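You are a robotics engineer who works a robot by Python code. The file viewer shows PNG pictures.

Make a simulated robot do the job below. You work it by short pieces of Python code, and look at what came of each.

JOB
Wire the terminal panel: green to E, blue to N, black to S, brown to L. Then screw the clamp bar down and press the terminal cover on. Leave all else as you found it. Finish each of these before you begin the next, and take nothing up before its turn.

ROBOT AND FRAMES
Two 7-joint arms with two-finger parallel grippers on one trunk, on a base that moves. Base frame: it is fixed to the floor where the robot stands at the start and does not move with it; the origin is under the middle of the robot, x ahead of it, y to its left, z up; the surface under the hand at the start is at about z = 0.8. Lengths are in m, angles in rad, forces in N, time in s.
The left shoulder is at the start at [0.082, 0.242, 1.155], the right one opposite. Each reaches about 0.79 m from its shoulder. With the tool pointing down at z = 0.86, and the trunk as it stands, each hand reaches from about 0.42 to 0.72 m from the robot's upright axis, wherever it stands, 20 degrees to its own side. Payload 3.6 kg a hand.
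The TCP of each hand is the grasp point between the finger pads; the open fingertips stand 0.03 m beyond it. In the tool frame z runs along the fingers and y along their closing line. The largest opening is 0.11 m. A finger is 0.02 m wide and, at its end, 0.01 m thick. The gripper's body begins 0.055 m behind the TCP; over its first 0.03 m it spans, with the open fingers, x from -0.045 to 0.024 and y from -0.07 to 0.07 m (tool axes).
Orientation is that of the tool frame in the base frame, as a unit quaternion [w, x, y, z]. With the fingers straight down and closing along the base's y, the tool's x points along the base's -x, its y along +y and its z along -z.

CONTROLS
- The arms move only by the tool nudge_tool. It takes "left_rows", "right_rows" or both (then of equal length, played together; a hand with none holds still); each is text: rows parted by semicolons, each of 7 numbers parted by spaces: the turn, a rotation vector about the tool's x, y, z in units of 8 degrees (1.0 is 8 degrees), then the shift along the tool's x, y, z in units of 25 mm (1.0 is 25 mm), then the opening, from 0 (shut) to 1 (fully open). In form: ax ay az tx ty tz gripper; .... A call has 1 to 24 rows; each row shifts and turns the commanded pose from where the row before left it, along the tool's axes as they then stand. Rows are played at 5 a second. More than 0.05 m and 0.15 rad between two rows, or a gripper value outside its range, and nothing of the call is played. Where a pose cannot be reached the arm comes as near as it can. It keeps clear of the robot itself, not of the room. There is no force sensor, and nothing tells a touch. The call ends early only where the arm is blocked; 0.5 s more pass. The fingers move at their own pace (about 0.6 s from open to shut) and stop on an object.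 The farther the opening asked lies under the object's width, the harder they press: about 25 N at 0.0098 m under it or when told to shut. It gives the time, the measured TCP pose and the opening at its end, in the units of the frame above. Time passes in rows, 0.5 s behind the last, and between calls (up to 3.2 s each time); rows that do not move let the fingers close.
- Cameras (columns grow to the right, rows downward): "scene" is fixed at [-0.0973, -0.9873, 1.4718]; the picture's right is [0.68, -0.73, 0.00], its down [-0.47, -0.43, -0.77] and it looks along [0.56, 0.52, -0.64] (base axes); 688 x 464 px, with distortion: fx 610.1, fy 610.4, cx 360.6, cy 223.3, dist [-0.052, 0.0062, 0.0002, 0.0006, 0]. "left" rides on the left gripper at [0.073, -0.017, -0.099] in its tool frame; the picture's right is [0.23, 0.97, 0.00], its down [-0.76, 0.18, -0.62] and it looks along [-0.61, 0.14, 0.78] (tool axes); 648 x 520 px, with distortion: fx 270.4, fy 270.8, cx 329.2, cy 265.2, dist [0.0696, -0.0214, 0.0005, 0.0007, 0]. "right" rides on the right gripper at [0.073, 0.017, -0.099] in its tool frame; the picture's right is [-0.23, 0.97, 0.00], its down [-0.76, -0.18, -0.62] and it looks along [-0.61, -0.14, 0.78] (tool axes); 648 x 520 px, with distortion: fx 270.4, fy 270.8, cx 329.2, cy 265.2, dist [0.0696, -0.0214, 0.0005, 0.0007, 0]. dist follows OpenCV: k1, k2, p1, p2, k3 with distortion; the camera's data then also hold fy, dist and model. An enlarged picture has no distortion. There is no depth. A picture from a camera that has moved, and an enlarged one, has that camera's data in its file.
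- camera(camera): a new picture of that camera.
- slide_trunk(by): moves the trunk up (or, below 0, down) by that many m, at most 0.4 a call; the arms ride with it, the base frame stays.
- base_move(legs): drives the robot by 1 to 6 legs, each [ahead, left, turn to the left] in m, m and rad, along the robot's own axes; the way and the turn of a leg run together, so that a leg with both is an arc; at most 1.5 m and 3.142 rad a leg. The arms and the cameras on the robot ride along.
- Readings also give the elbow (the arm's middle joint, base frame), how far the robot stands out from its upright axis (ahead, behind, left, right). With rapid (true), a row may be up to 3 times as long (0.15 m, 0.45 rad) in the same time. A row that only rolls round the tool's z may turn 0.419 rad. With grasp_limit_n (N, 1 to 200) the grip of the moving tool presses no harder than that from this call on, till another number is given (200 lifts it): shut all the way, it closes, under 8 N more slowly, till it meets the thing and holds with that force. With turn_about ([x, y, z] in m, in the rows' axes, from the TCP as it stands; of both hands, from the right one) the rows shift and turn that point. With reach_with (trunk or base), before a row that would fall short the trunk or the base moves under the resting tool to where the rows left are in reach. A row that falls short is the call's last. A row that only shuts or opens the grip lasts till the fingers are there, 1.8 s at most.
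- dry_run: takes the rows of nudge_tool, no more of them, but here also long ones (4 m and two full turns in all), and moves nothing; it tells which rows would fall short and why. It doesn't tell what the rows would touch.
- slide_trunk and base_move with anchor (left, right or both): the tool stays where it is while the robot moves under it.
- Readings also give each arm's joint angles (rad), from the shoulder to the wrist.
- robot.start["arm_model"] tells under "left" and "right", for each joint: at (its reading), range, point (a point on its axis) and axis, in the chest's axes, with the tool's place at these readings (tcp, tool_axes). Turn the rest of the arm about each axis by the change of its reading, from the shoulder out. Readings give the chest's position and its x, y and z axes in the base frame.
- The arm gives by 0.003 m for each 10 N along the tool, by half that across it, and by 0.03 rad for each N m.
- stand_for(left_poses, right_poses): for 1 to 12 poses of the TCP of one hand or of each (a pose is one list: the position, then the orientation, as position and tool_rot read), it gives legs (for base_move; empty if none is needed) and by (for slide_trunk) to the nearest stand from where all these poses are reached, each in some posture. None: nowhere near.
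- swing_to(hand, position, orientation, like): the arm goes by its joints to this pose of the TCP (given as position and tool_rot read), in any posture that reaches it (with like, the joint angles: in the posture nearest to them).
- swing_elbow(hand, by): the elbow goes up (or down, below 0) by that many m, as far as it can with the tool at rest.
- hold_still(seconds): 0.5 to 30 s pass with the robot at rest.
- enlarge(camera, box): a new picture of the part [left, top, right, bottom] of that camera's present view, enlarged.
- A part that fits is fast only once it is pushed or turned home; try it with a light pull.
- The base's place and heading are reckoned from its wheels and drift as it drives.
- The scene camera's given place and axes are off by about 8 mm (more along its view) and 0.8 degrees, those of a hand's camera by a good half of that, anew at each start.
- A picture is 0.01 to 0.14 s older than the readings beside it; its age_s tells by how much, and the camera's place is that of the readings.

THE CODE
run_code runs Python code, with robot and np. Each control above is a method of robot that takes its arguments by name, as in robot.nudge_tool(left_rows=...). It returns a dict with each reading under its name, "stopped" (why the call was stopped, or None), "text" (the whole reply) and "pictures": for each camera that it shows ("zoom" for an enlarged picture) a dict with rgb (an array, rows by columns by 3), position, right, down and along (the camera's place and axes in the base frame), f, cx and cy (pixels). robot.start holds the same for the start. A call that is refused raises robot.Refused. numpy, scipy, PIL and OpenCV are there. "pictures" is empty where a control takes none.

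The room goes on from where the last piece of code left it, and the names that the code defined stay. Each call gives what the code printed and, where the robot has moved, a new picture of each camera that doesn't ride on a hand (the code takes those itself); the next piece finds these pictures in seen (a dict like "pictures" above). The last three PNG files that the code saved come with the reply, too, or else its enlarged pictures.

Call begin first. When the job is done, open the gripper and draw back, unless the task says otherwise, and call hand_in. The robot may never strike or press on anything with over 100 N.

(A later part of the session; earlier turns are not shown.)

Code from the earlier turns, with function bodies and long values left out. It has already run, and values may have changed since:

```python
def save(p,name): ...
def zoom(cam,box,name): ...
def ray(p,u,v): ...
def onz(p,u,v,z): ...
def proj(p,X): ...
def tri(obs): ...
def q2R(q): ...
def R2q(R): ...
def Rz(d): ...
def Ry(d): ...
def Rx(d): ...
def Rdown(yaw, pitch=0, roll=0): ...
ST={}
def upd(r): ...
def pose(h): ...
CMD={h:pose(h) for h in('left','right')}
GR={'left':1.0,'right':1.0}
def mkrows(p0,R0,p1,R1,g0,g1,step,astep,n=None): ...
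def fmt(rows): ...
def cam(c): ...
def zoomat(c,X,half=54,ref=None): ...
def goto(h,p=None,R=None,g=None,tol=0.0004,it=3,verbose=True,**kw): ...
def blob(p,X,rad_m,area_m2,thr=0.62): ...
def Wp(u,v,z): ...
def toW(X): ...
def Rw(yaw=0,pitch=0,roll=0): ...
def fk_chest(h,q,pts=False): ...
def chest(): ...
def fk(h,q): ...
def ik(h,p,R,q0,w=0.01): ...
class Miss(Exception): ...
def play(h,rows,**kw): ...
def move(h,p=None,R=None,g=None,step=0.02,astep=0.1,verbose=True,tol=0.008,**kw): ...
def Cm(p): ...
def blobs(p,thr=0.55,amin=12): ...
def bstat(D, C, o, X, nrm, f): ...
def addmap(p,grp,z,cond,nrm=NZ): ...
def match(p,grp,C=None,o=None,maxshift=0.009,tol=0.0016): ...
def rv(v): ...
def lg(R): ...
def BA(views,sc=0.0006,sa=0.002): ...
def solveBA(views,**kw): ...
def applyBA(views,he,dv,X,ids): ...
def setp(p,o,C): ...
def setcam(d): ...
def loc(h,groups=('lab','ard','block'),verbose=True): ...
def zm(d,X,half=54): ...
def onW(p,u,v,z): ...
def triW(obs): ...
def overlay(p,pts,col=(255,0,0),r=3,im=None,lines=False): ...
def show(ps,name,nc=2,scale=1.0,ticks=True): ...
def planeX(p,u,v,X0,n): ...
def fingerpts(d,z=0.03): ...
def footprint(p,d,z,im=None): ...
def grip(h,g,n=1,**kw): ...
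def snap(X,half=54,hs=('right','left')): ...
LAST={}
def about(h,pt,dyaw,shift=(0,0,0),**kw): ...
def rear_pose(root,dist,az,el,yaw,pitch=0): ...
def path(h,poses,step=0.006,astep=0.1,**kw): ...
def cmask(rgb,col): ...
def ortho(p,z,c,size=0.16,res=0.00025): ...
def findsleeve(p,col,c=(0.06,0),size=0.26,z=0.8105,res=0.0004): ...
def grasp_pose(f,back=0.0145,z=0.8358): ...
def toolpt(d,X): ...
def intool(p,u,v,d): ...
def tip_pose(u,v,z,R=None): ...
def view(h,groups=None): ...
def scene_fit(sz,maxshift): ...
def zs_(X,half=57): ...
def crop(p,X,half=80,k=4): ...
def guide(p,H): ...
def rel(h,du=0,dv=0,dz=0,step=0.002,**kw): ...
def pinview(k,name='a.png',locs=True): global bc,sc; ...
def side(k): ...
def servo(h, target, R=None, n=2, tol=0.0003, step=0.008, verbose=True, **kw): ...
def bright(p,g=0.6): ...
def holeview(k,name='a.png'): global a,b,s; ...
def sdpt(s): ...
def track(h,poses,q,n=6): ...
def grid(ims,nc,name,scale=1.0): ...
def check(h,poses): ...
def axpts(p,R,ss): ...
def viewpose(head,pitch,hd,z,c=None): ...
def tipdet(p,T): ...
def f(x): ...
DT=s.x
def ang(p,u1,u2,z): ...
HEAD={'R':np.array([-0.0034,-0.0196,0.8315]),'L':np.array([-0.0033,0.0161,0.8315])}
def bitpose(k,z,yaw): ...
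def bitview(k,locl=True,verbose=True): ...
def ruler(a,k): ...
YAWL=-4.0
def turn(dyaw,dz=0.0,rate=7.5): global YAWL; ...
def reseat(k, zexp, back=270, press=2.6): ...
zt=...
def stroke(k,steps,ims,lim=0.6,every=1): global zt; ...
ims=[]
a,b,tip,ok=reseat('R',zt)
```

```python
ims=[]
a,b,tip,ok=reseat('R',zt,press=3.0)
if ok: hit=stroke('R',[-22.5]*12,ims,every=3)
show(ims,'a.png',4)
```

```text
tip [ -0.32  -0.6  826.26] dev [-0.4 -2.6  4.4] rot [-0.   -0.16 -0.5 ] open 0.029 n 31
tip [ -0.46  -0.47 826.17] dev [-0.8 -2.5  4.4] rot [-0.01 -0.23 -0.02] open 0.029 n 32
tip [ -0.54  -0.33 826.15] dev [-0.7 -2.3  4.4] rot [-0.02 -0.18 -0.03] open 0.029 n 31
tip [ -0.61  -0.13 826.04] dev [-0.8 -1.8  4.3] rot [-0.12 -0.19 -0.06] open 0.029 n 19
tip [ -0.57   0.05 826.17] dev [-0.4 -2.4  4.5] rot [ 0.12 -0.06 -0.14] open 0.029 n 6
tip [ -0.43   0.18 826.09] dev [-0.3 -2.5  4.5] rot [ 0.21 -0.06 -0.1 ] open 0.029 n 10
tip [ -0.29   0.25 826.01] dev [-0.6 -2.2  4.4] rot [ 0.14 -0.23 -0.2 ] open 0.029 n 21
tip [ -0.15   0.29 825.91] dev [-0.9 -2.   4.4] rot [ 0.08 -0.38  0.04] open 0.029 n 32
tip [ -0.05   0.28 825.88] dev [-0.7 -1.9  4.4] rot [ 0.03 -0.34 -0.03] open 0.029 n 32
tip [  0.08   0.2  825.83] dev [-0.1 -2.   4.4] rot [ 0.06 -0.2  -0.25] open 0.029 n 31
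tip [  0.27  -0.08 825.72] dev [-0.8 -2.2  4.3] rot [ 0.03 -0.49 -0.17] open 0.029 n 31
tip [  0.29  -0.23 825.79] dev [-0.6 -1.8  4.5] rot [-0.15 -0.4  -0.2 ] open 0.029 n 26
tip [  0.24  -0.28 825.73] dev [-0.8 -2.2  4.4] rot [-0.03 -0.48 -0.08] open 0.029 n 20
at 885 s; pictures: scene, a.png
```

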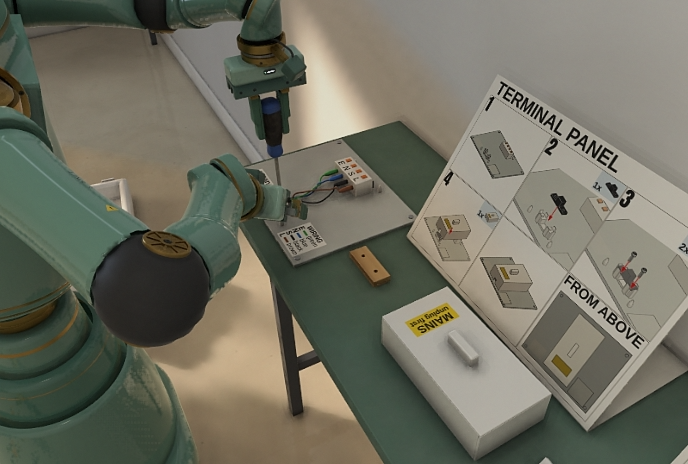

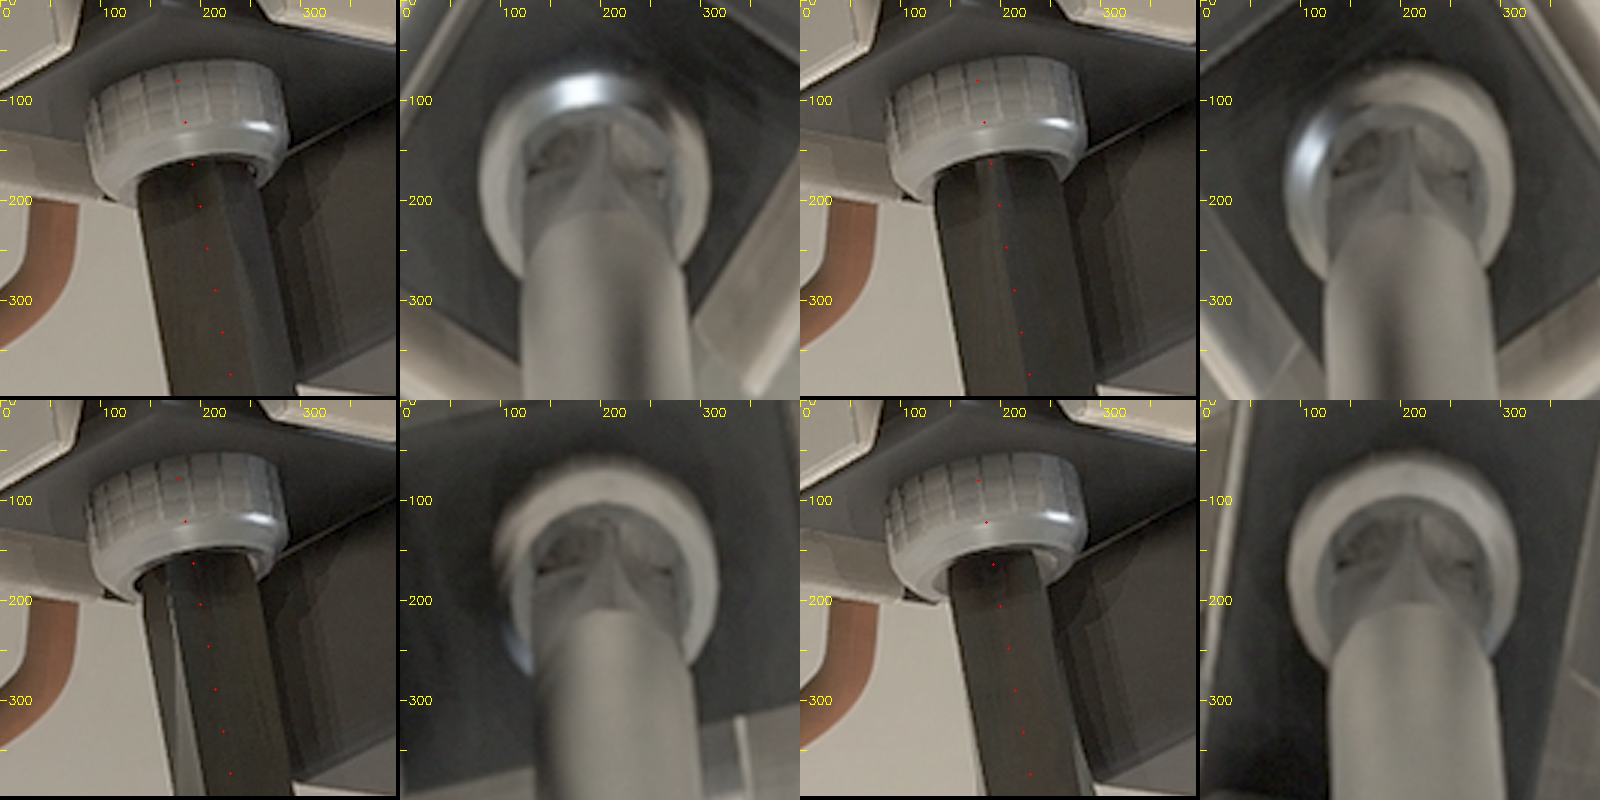

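```python
ims=[]
a,b,tip,ok=reseat('R',zt,press=3.5)
if ok: hit=stroke('R',[-15]*10,ims,every=2,lim=0.45)
show(ims,'a.png',4)
```

```text
tip [ -0.13  -0.5  825.69] dev [-0.8 -2.8  4.1] rot [-0.18  0.15 -0.35] open 0.029 n 31
tip [ -0.15  -0.5  825.71] dev [-0.9 -2.3  4.1] rot [-0.34  0.12 -0.27] open 0.029 n 32
tip [ -0.22  -0.49 825.61] dev [-1. -3.  4.] rot [-0.1   0.13 -0.13] open 0.029 n 32
tip [ -0.27  -0.51 825.56] dev [-1.1 -3.3  4. ] rot [-0.01  0.11 -0.14] open 0.029 n 31
tip [ -0.32  -0.5  825.51] dev [-1.2 -3.4  4. ] rot [0.02 0.09 0.06] open 0.029 n 24
tip [ -0.41  -0.45 825.55] dev [-1.7 -3.1  4.1] rot [-0.05 -0.05 -0.17] open 0.029 n 14
tip [ -0.5   -0.36 825.42] dev [-1.8 -2.3  4. ] rot [-0.31 -0.05 -0.2 ] open 0.029 n 6
tip [ -0.49  -0.27 825.59] dev [-1.4 -3.   4.2] rot [-0.02  0.08 -0.23] open 0.029 n 6
tip [ -0.53  -0.17 825.53] dev [-1.7 -2.9  4.2] rot [-0.03 -0.02 -0.08] open 0.029 n 11
tip [ -0.52  -0.08 825.54] dev [-1.7 -3.6  4.2] rot [ 0.22 -0.01 -0.16] open 0.029 n 21
tip [ -0.5   -0.03 825.5 ] dev [-2.  -2.9  4.2] rot [ 0.   -0.12  0.11] open 0.029 n 30
at 906 s; pictures: scene, a.png
```

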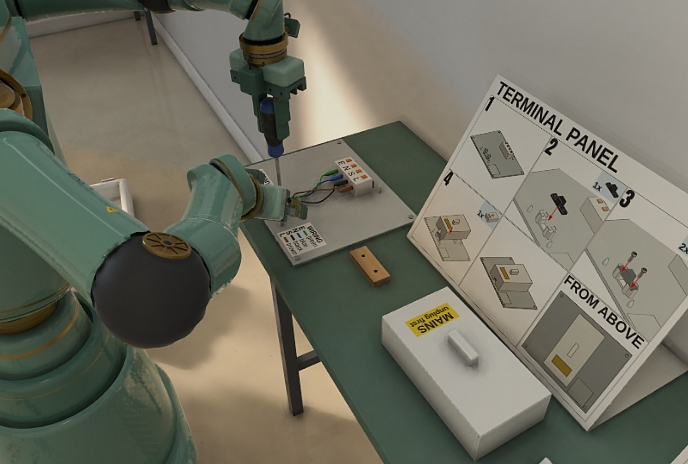

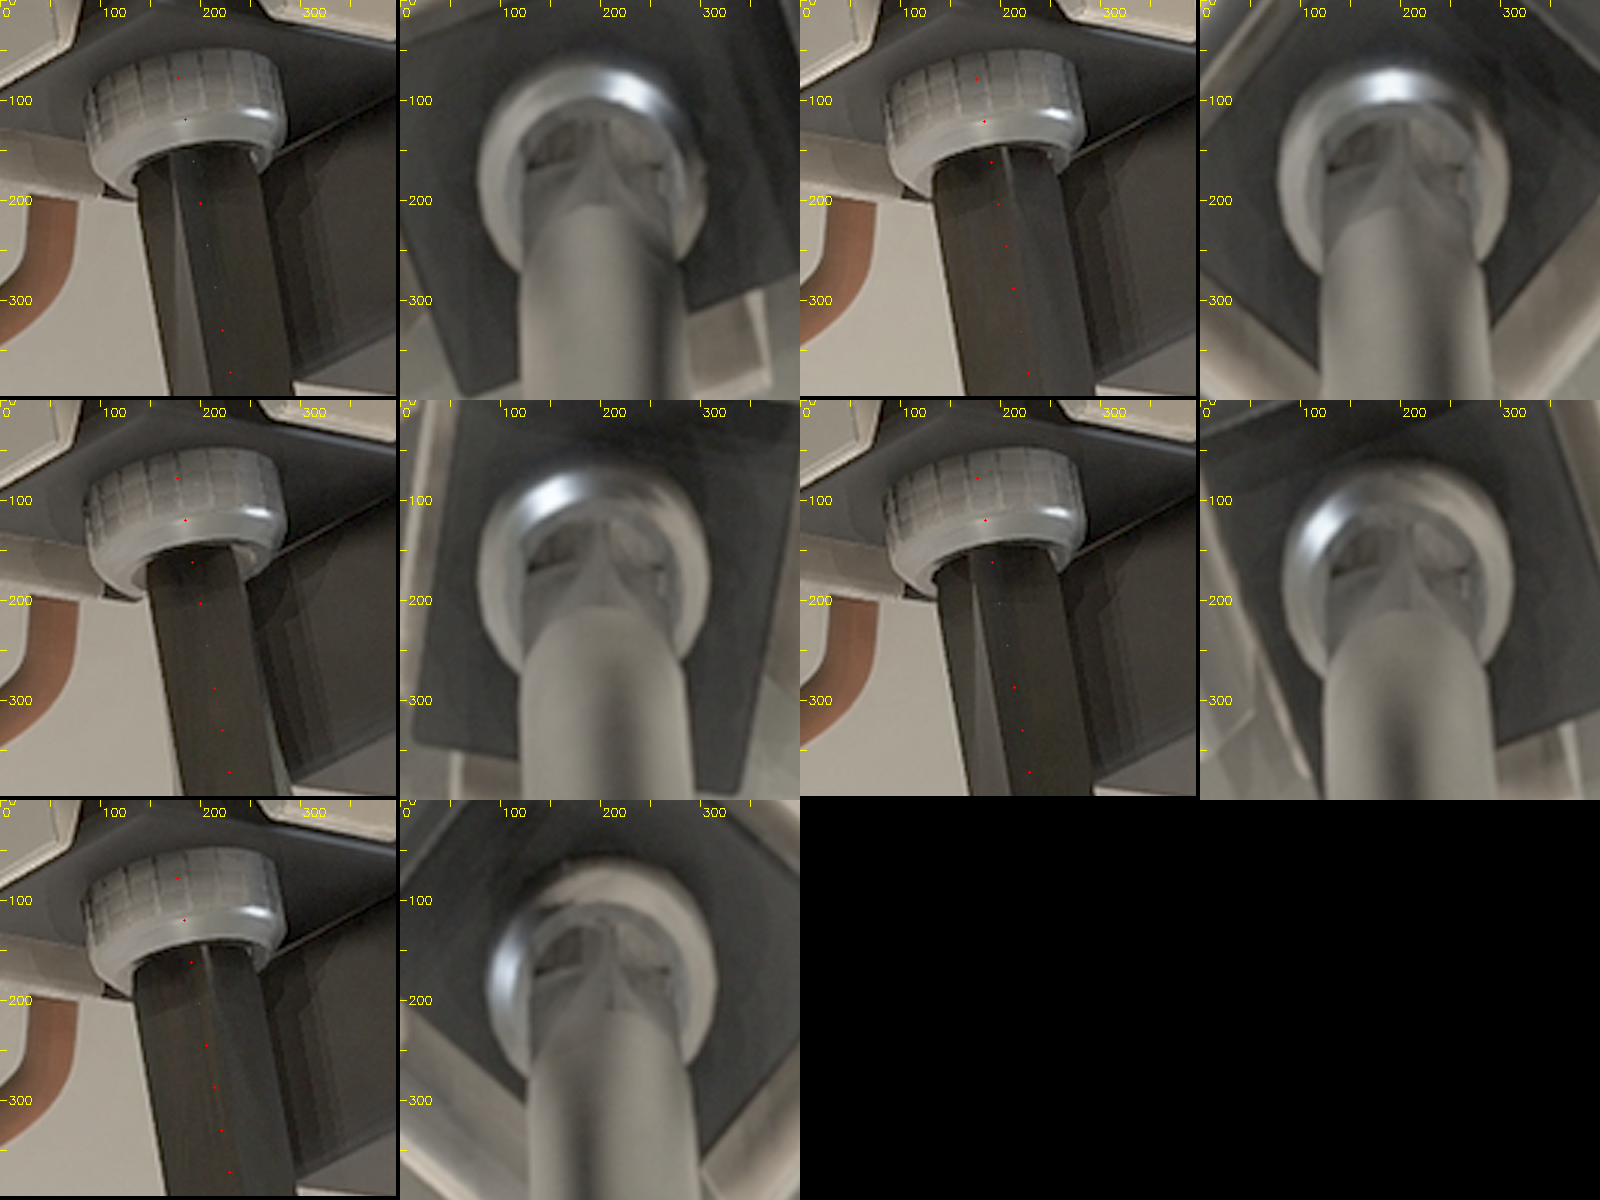

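```python
ims=[]
hit=stroke('R',[-15]*4,ims,every=2,lim=0.45)
print(YAWL,zt)
show(ims,'a.png',4)
```

```text
tip [ -0.4    0.09 825.5 ] dev [-1.9 -2.2  4.2] rot [-0.17 -0.11  0.28] open 0.029 n 32
tip [ -0.28   0.1  825.48] dev [-0.5 -3.   4.3] rot [0.07 0.29 0.5 ] open 0.029 n 32
resistance at yaw -184.0
-184.0 0.8254802876422741
at 908 s; pictures: scene, a.png
```

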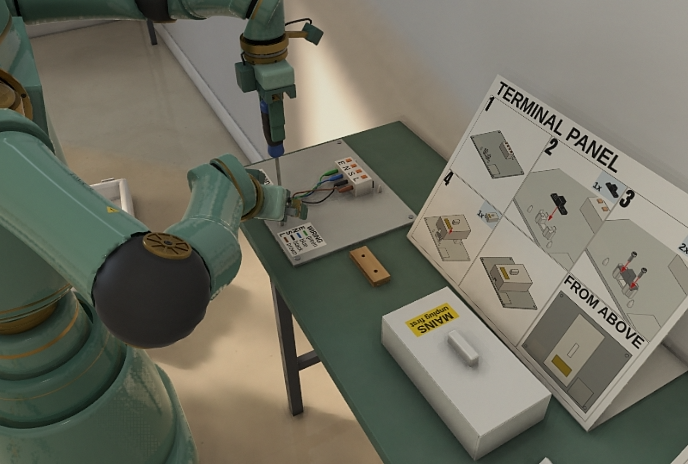

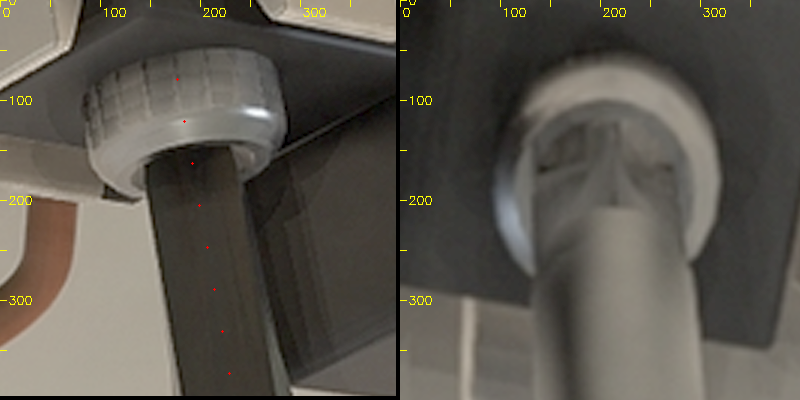

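```python
ims=[]
hit=stroke('R',[-10]*3,ims,every=1,lim=1.2)
print(YAWL,zt)
show(ims,'a.png',4)
```

```text
tip [ -0.29   0.22 825.53] dev [-1.7 -2.9  4.3] rot [ 0.1  -0.09  0.1 ] open 0.029 n 31
tip [ -0.25   0.23 825.51] dev [-1.3 -2.9  4.3] rot [0.09 0.03 0.44] open 0.0291 n 31
tip [ -0.15   0.25 825.53] dev [-0.9 -3.2  4.4] rot [0.21 0.14 0.38] open 0.0291 n 31
-214.0 0.8255271422686883
at 910 s; pictures: scene, a.png
```

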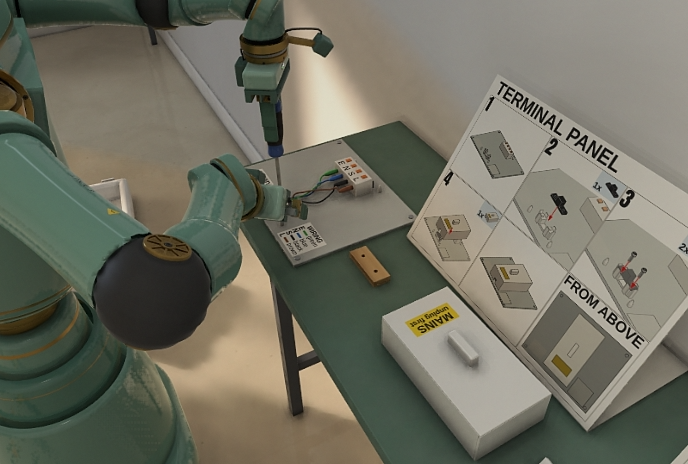

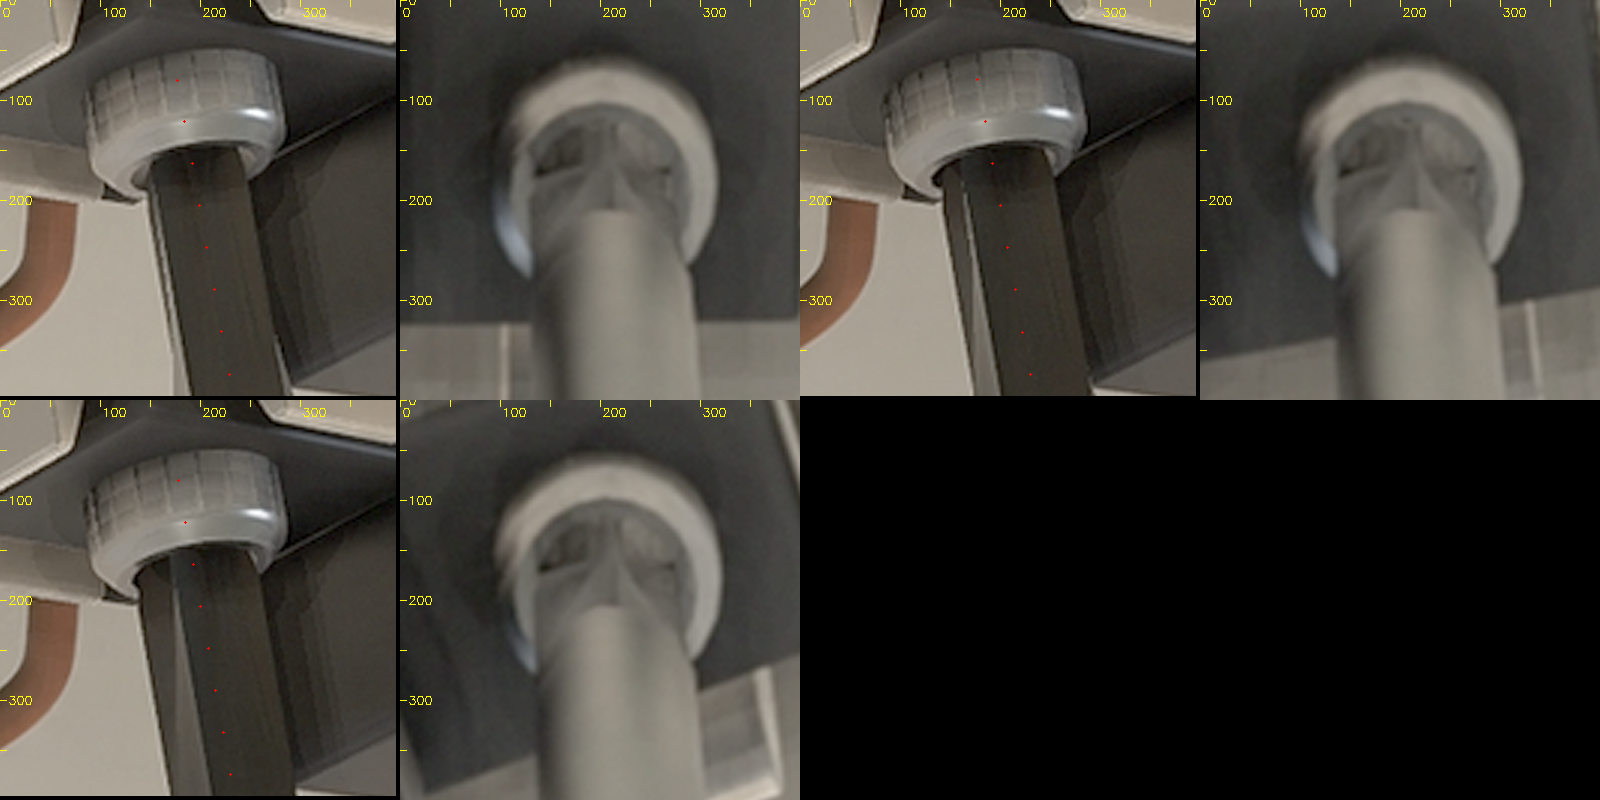

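```python
from PIL import Image
import cv2
def arr(x):
    return np.asarray(x['rgb'] if isinstance(x,dict) else x)
L=[arr(ims[i])[30:210,70:310] for i in (0,2,4)]
L=[cv2.resize(x,None,fx=2.6,fy=2.6,interpolation=cv2.INTER_CUBIC) for x in L]
M=[arr(ims[i])[50:290,85:325] for i in (1,3,5)]
M=[cv2.resize(x,None,fx=2.6,fy=2.6,interpolation=cv2.INTER_CUBIC) for x in M]
Image.fromarray(np.vstack([np.hstack(L),np.hstack(M)])).save('a.png')
```

```text
at 910 s; pictures: a.png
```

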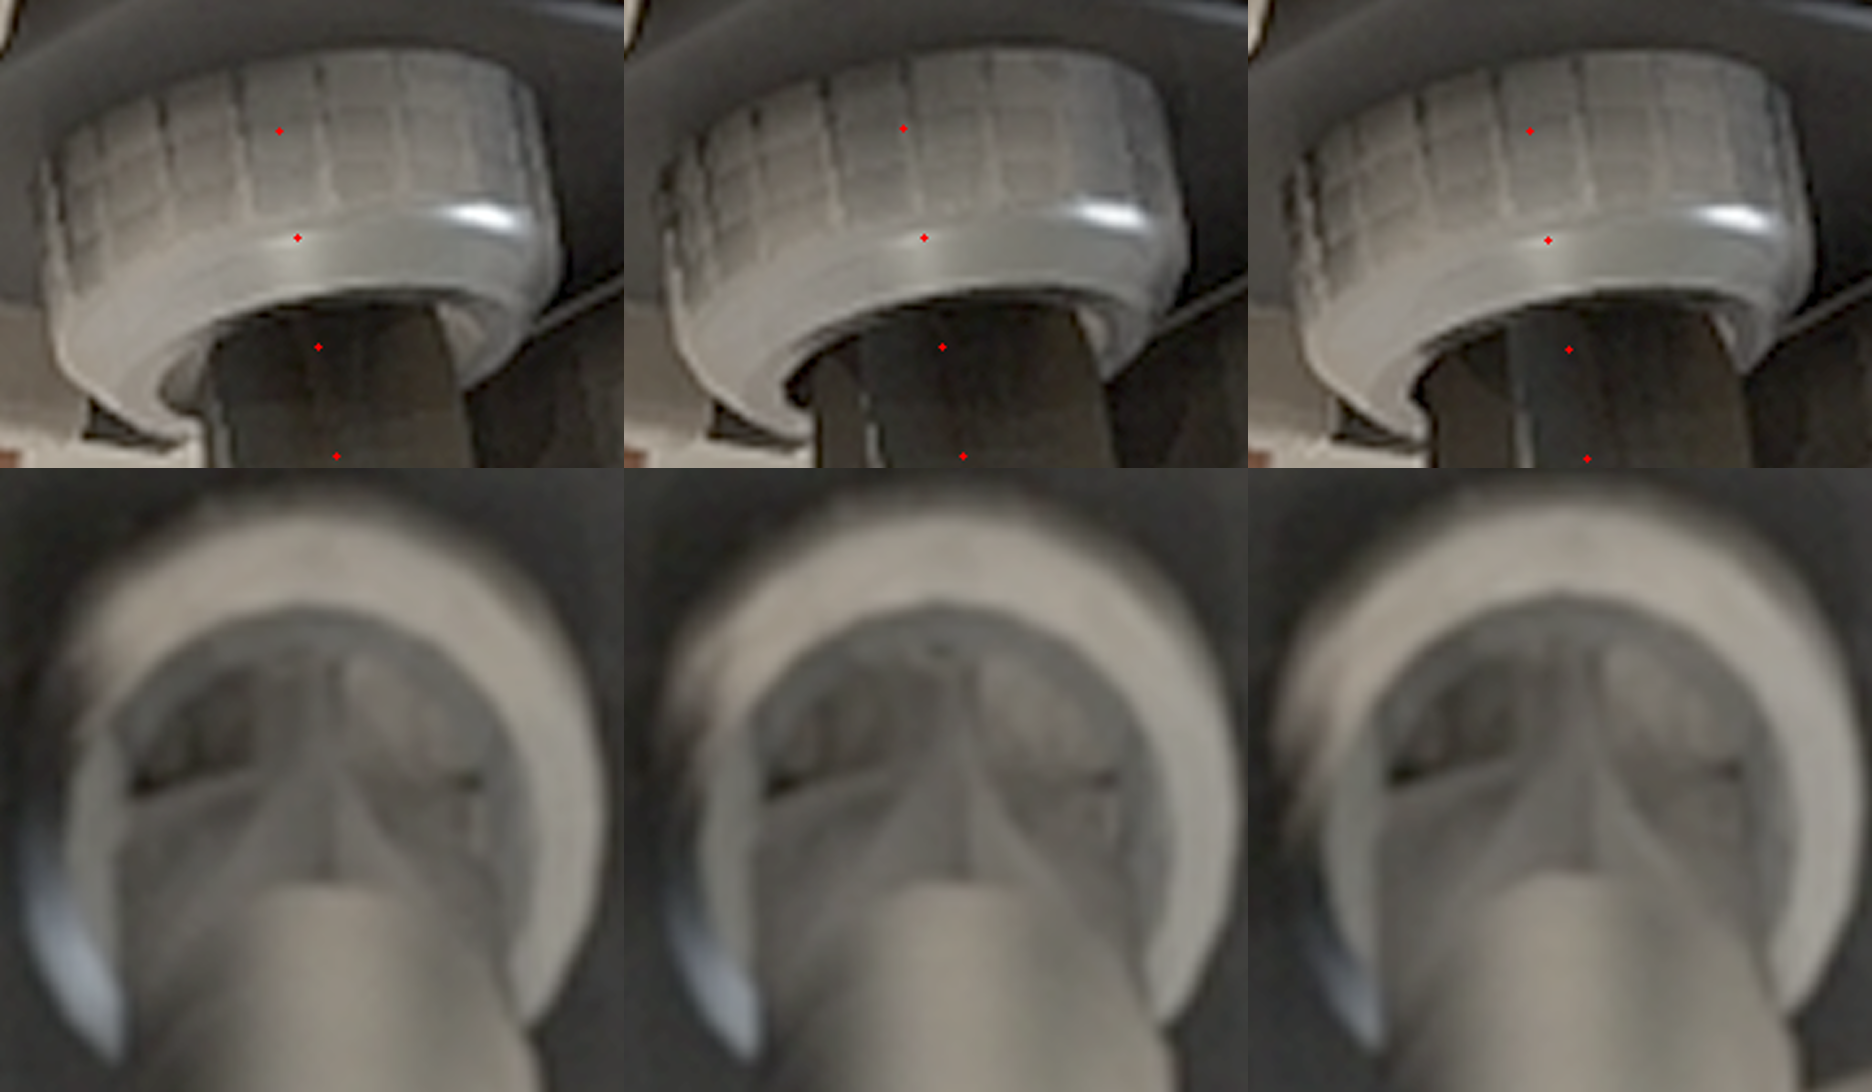

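```python
ims=[]
hit=stroke('R',[-10]*4,ims,every=1,lim=1.2)
print(YAWL,zt)
show(ims,'a.png',4)
```

```text
tip [  0.19  -0.02 825.45] dev [-1.2 -3.2  4.3] rot [ 0.12 -0.09  0.43] open 0.0291 n 31
tip [  0.26  -0.14 825.55] dev [-1.4 -2.6  4.4] rot [-0.11 -0.19  0.59] open 0.0291 n 31
tip [  0.28  -0.09 825.53] dev [-0.9 -2.9  4.4] rot [ 0.   -0.02  0.72] open 0.0291 n 27
tip [  0.49  -0.54 825.36] dev [-1.2 -3.   4.3] rot [-0.14 -0.17  0.44] open 0.0291 n 21
-254.0 0.8253582667852295
at 913 s; pictures: scene, a.png
```

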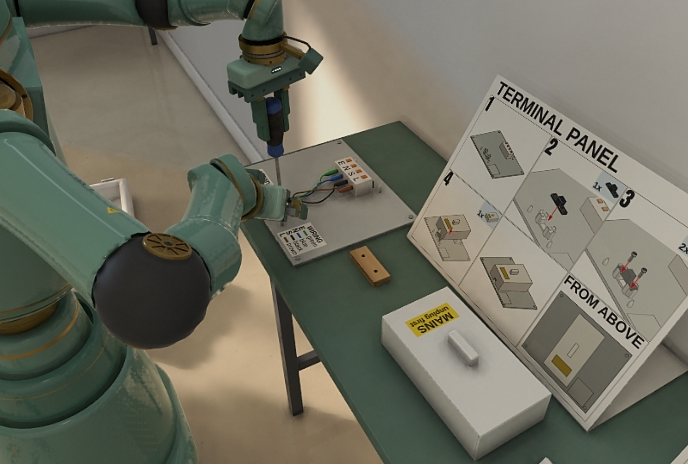

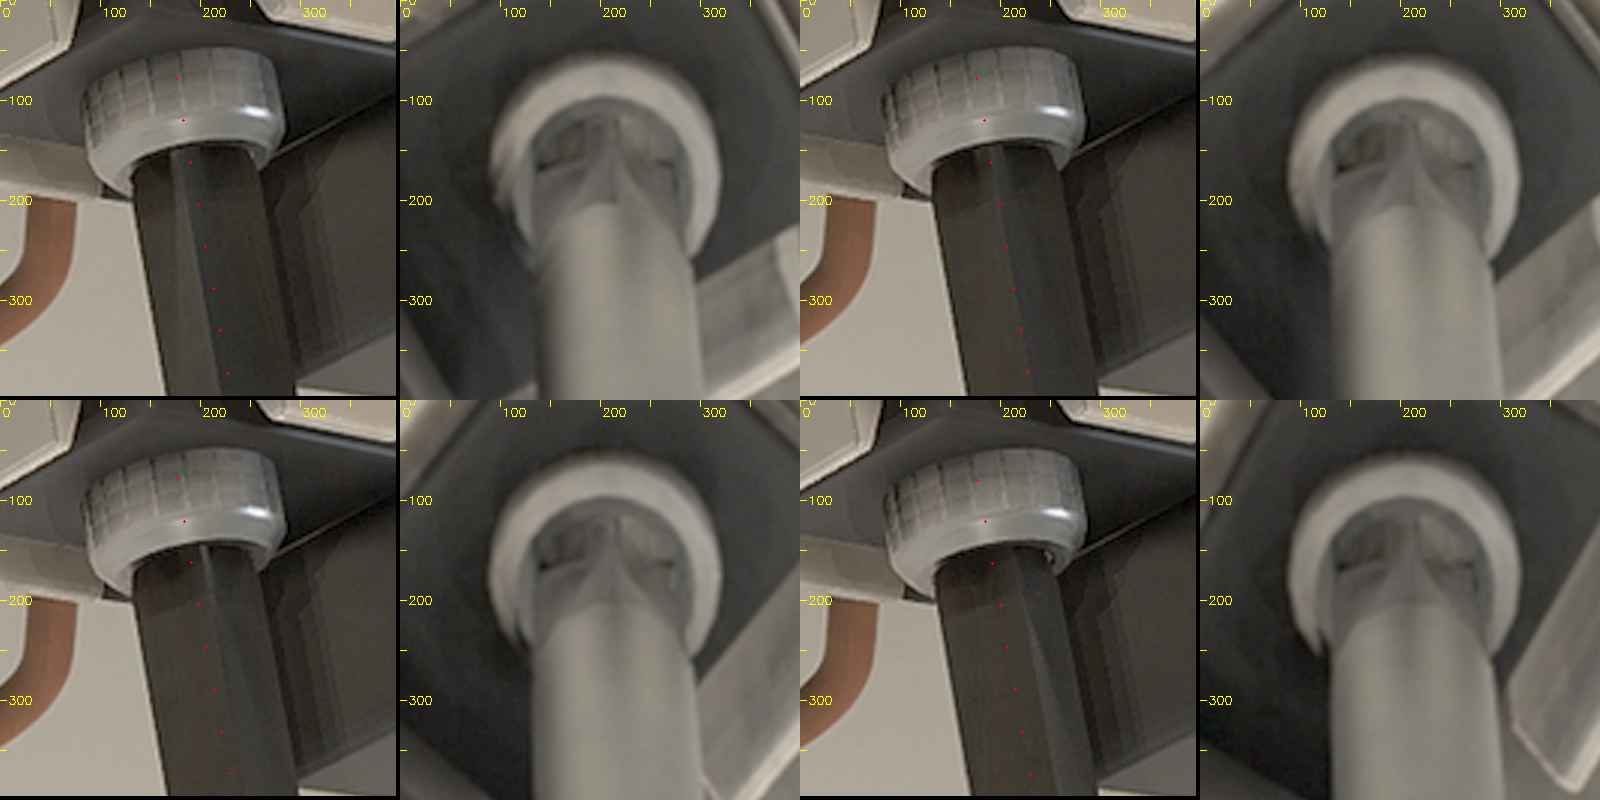

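```python
ims=[]
hit=stroke('R',[-10]*2,ims,every=1,lim=1.5)
print(YAWL,zt)
show(ims,'a.png',4)
```

```text
tip [  0.36  -0.3  825.49] dev [-1.6 -3.1  4.4] rot [-0.02 -0.28  0.34] open 0.0291 n 20
tip [  0.38  -0.15 825.46] dev [-1.6 -3.   4.4] rot [-0.01 -0.26  0.47] open 0.0291 n 20
-274.0 0.8254643620636424
at 915 s; pictures: scene, a.png
```

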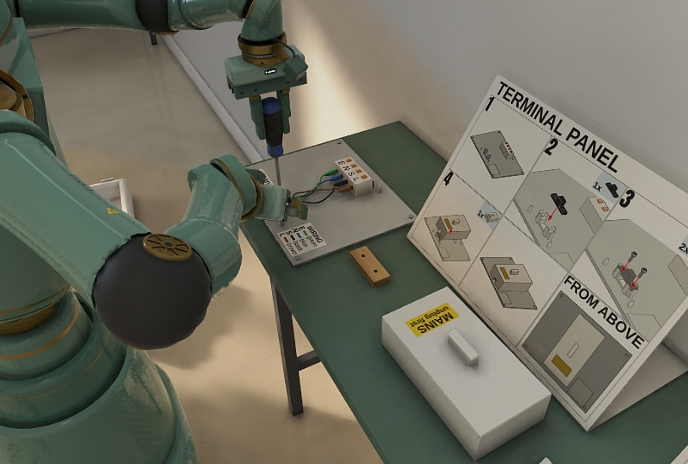

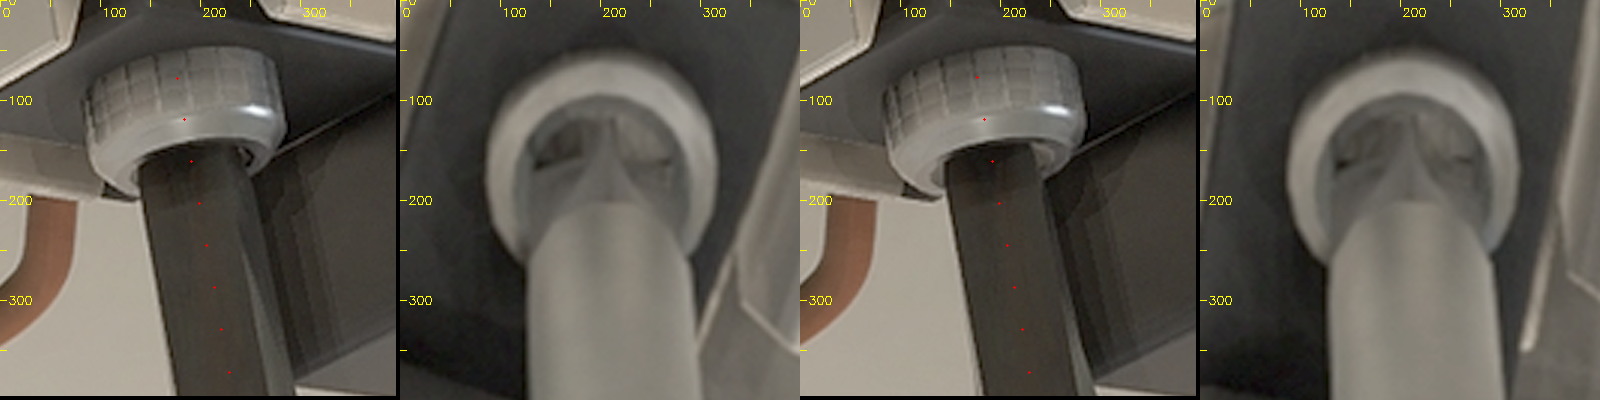

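```python
rel('left',0,0,8.5,step=0.003)
a0,b0,tip,e=bitview('R')
turn(270,0,rate=8.4)
a,b,tip,e=bitview('R')
zexp=0.82548
err=(HEAD['R']-tip)*1000;rel('left',err[0],err[1],(zexp+0.0015-tip[2])*1000,step=0.002)
a1,b1,tip,e=bitview('R')
show([ruler(a0,'R'),bright(b0,.6),ruler(a,'R'),bright(b,.6),ruler(a1,'R'),bright(b1,.6)],'a.png',4)
```

```text
tip [  0.31   0.16 825.52] dev [-0.1 -3.  -4. ] rot [0.11 0.24 0.06] open 0.0291 n 21
tip [ -0.17   0.18 831.15] dev [-1.  -2.3  1.6] rot [-0.12  0.11 -0.5 ] open 0.0291 n 31
tip [  1.2   -0.7  827.65] dev [-0.2 -2.9  2.3] rot [-0.14 -0.03 -0.47] open 0.0291 n 31
at 924 s; pictures: scene, a.png
```

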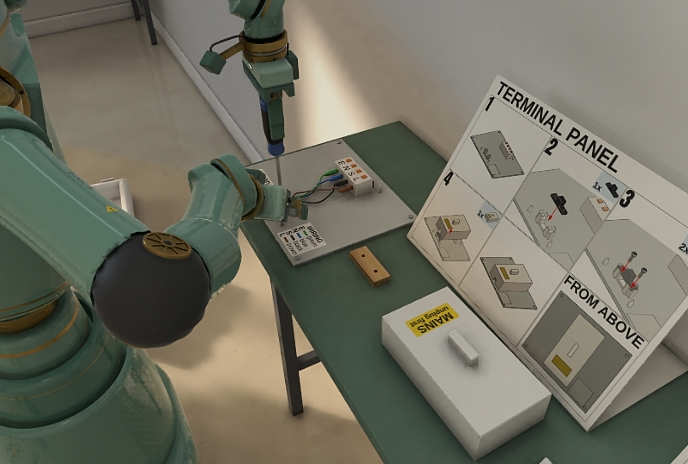

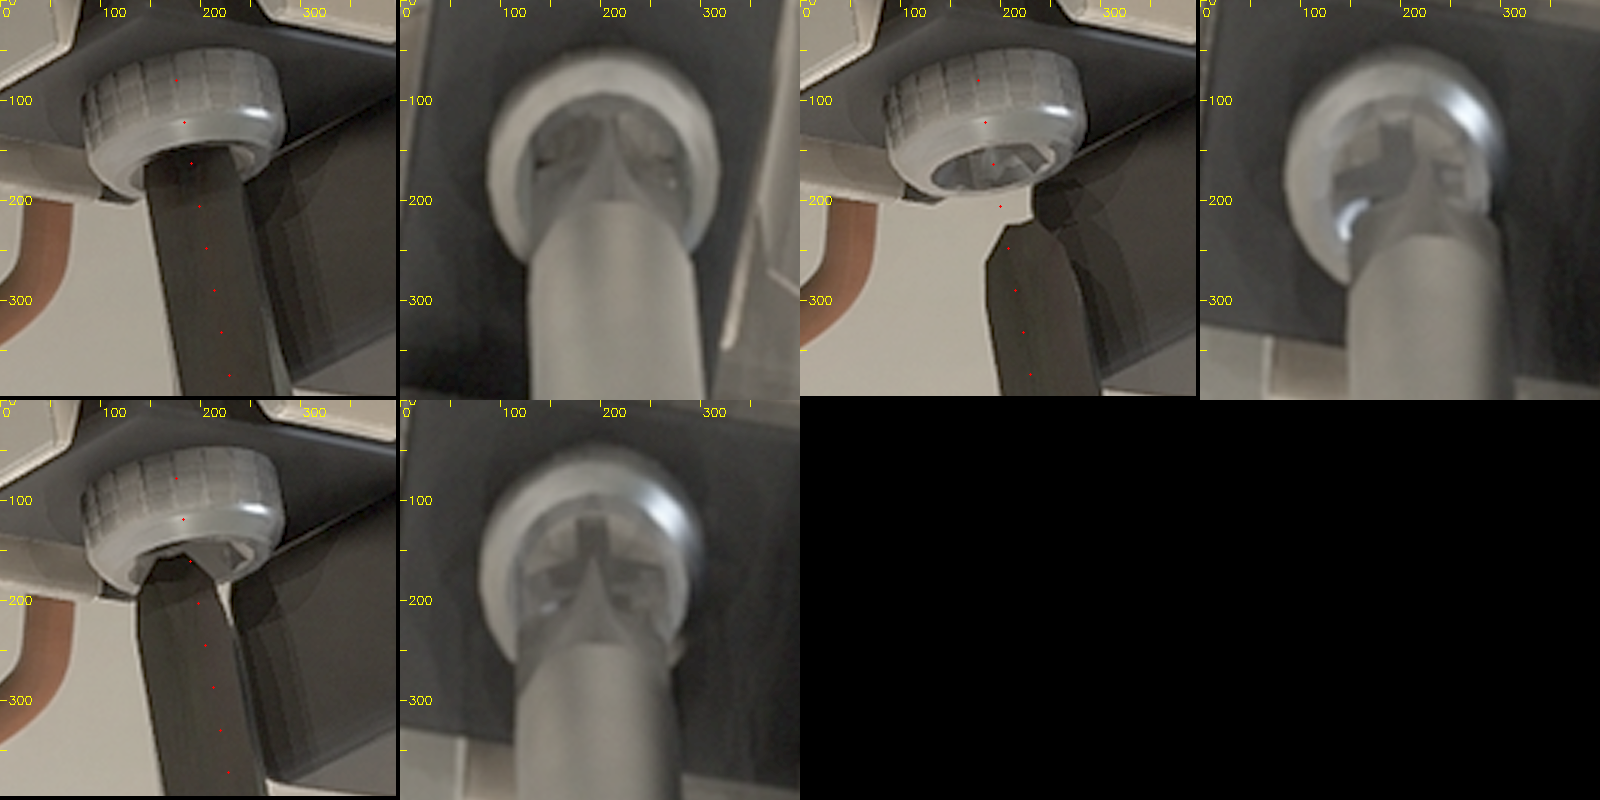

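```python
rel('left',0,0,4,step=0.002)
a,b,tip,e=bitview('R')
p,R=LAST['left']['tool']
pts=[p+R@DT, p+R@(DT-[0,0,0.005]), p+R@(DT-[0,0,0.010])]
def up(p_,k=2):
    return crop(p_,p+R@DT,50,8)
A=crop(zm(LAST['right'],p+R@DT,54),p+R@DT,60,7);B=crop(zm(LAST['left'],p+R@DT,54),p+R@DT,50,8)
show([overlay(A,pts,r=2,im=bright(A,0.6)),overlay(B,pts,r=2,im=bright(B,0.6))],'a.png',2)
```

```text
tip [  0.59  -0.39 830.47] dev [-0.8 -2.4  1.1] rot [-0.21 -0.01 -0.48] open 0.0291 n 31
at 925 s; pictures: scene, a.png
```

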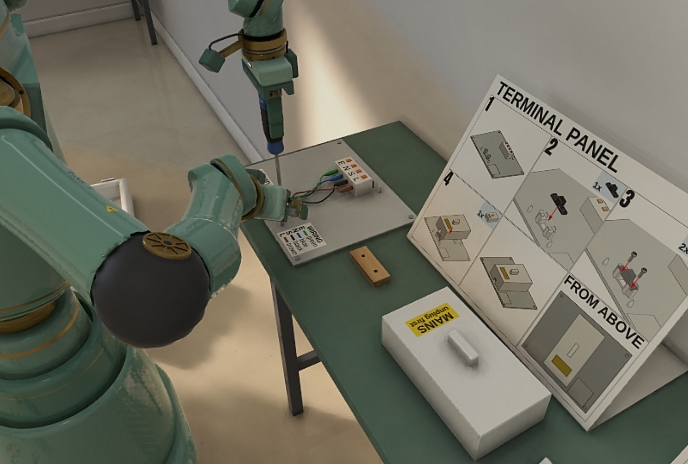

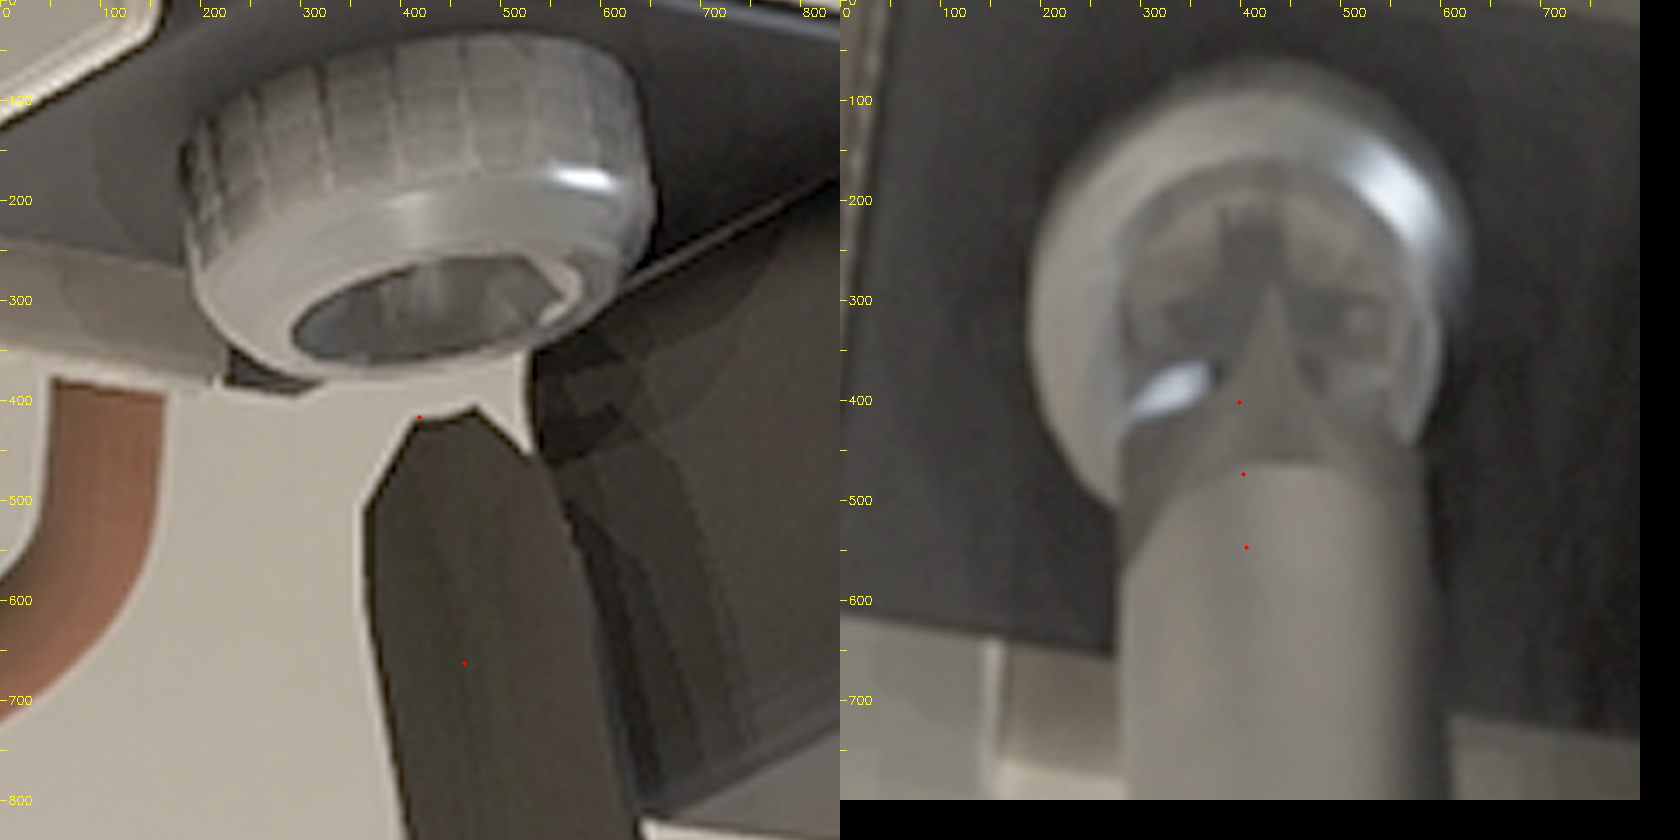

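```python
X,e=triW([(A,447,414),(B,433,400)]);print(X,e)
DTn=R.T@(Wp(*X)-p);print(DTn,DT)
DT=np.array([DTn[0],DTn[1],DT[2]])
a,b,tip,e=bitview('R')
err=(HEAD['R']-tip)*1000;rel('left',err[0],err[1],(zexp+0.0015-tip[2])*1000,step=0.002)
a1,b1,tip,e=bitview('R')
err=(HEAD['R']-tip)*1000;rel('left',np.clip(err[0],-.5,.5),np.clip(err[1],-.5,.5),(zexp-tip[2])*1000-3.0,step=0.001)
a2,b2,tip,e=bitview('R')
show([ruler(a1,'R'),bright(b1,.6),ruler(a2,'R'),bright(b2,.6)],'a.png',4)
```

```text
[-0.0029 -0.0193  0.8304] [0. 0.]
[ 0.0001 -0.0004  0.1727] [-0.0001 -0.001   0.1726]
tip [  0.47   0.28 830.46] dev [-0.8 -2.4  1.1] rot [-0.21 -0.01 -0.48] open 0.0291 n 31
tip [ -0.07  -0.7  827.15] dev [-1.5 -3.5  1.3] rot [-0.07 -0.22 -0.47] open 0.0291 n 31
tip [  0.16   0.08 825.99] dev [-0.6 -3.   4.8] rot [-0.14  0.02 -0.37] open 0.0291 n 31
at 927 s; pictures: scene, a.png
```

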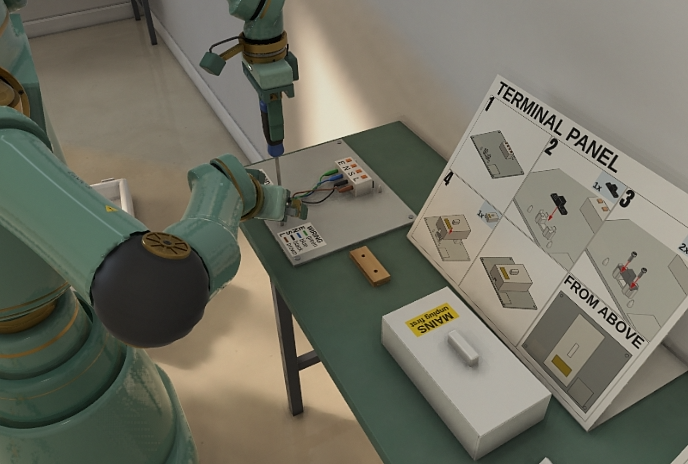

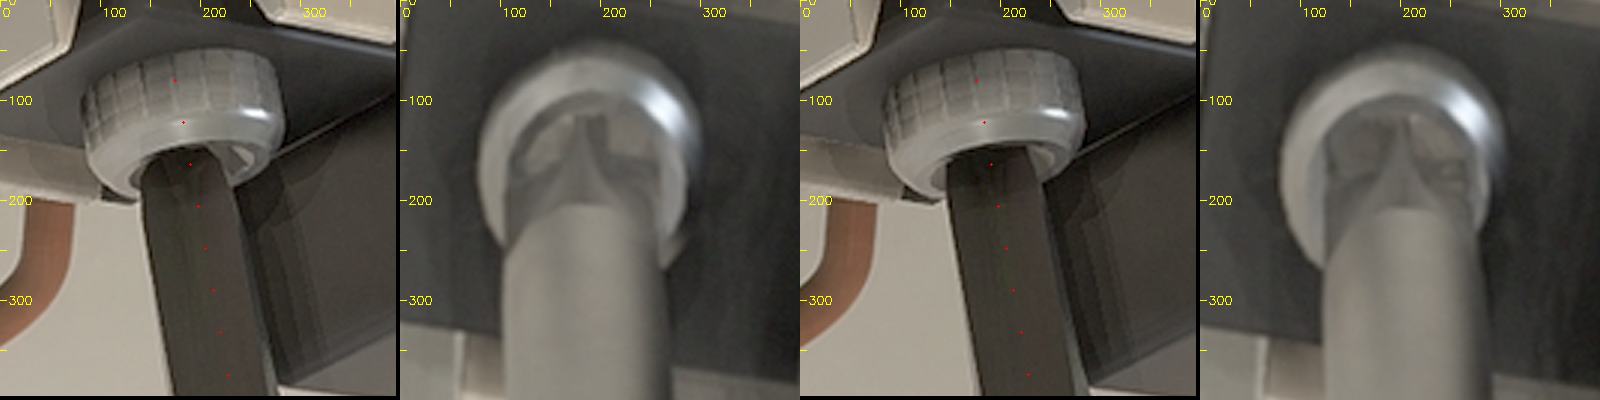

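```python
ims=[]
hit=stroke('R',[-10]*6,ims,every=1,lim=1.0)
print(YAWL,zt)
show(ims,'a.png',4)
```

```text
tip [  0.37  -0.42 826.03] dev [-0.3 -3.9  4.8] rot [-0.01  0.05  1.19] open 0.0295 n 31
resistance at yaw -14.0
-14.0 0.8260284527317661
at 928 s; pictures: scene, a.png
```

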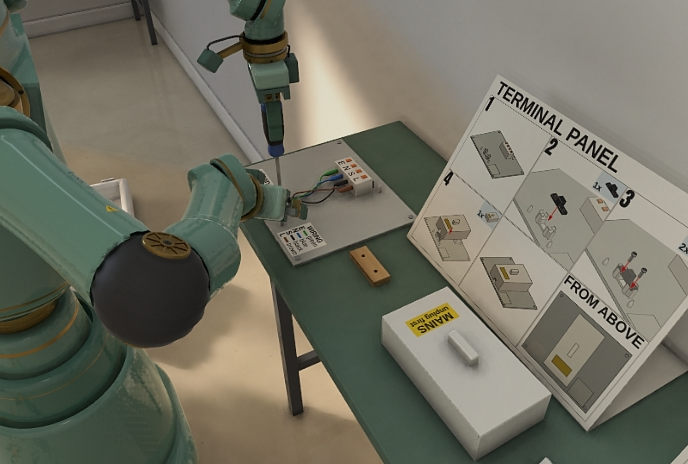

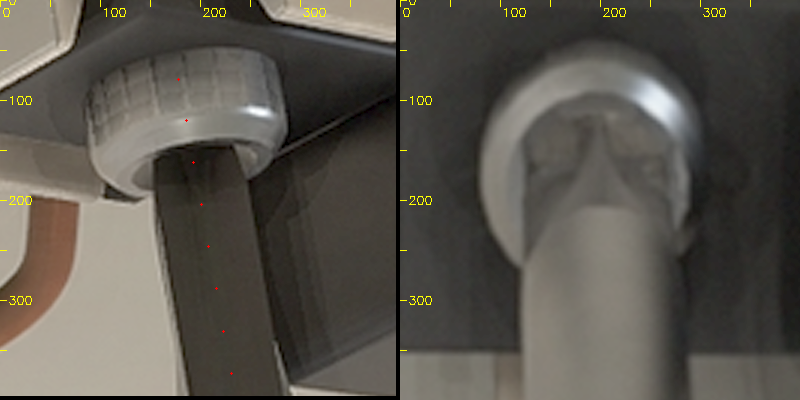

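```python
prev=[ruler(a2,'R'),ims[0]]
ims2=[]
stroke('R',[-4],ims2,every=1,lim=3)
L=[arr(x)[30:210,70:310] for x in prev+[ims2[0]]]
L=[cv2.resize(x,None,fx=2.6,fy=2.6,interpolation=cv2.INTER_CUBIC) for x in L]
M=[arr(x)[40:280,70:310] for x in (bright(b2,.6),ims[1],ims2[1])]
M=[cv2.resize(x,None,fx=2.6,fy=2.6,interpolation=cv2.INTER_CUBIC) for x in M]
Image.fromarray(np.vstack([np.hstack(L),np.hstack(M)])).save('a.png')
```

```text
tip [  0.32  -0.52 826.39] dev [-1.6 -3.5  5.2] rot [-0.18 -0.37 -0.46] open 0.0294 n 32
at 928 s; pictures: scene, a.png
```

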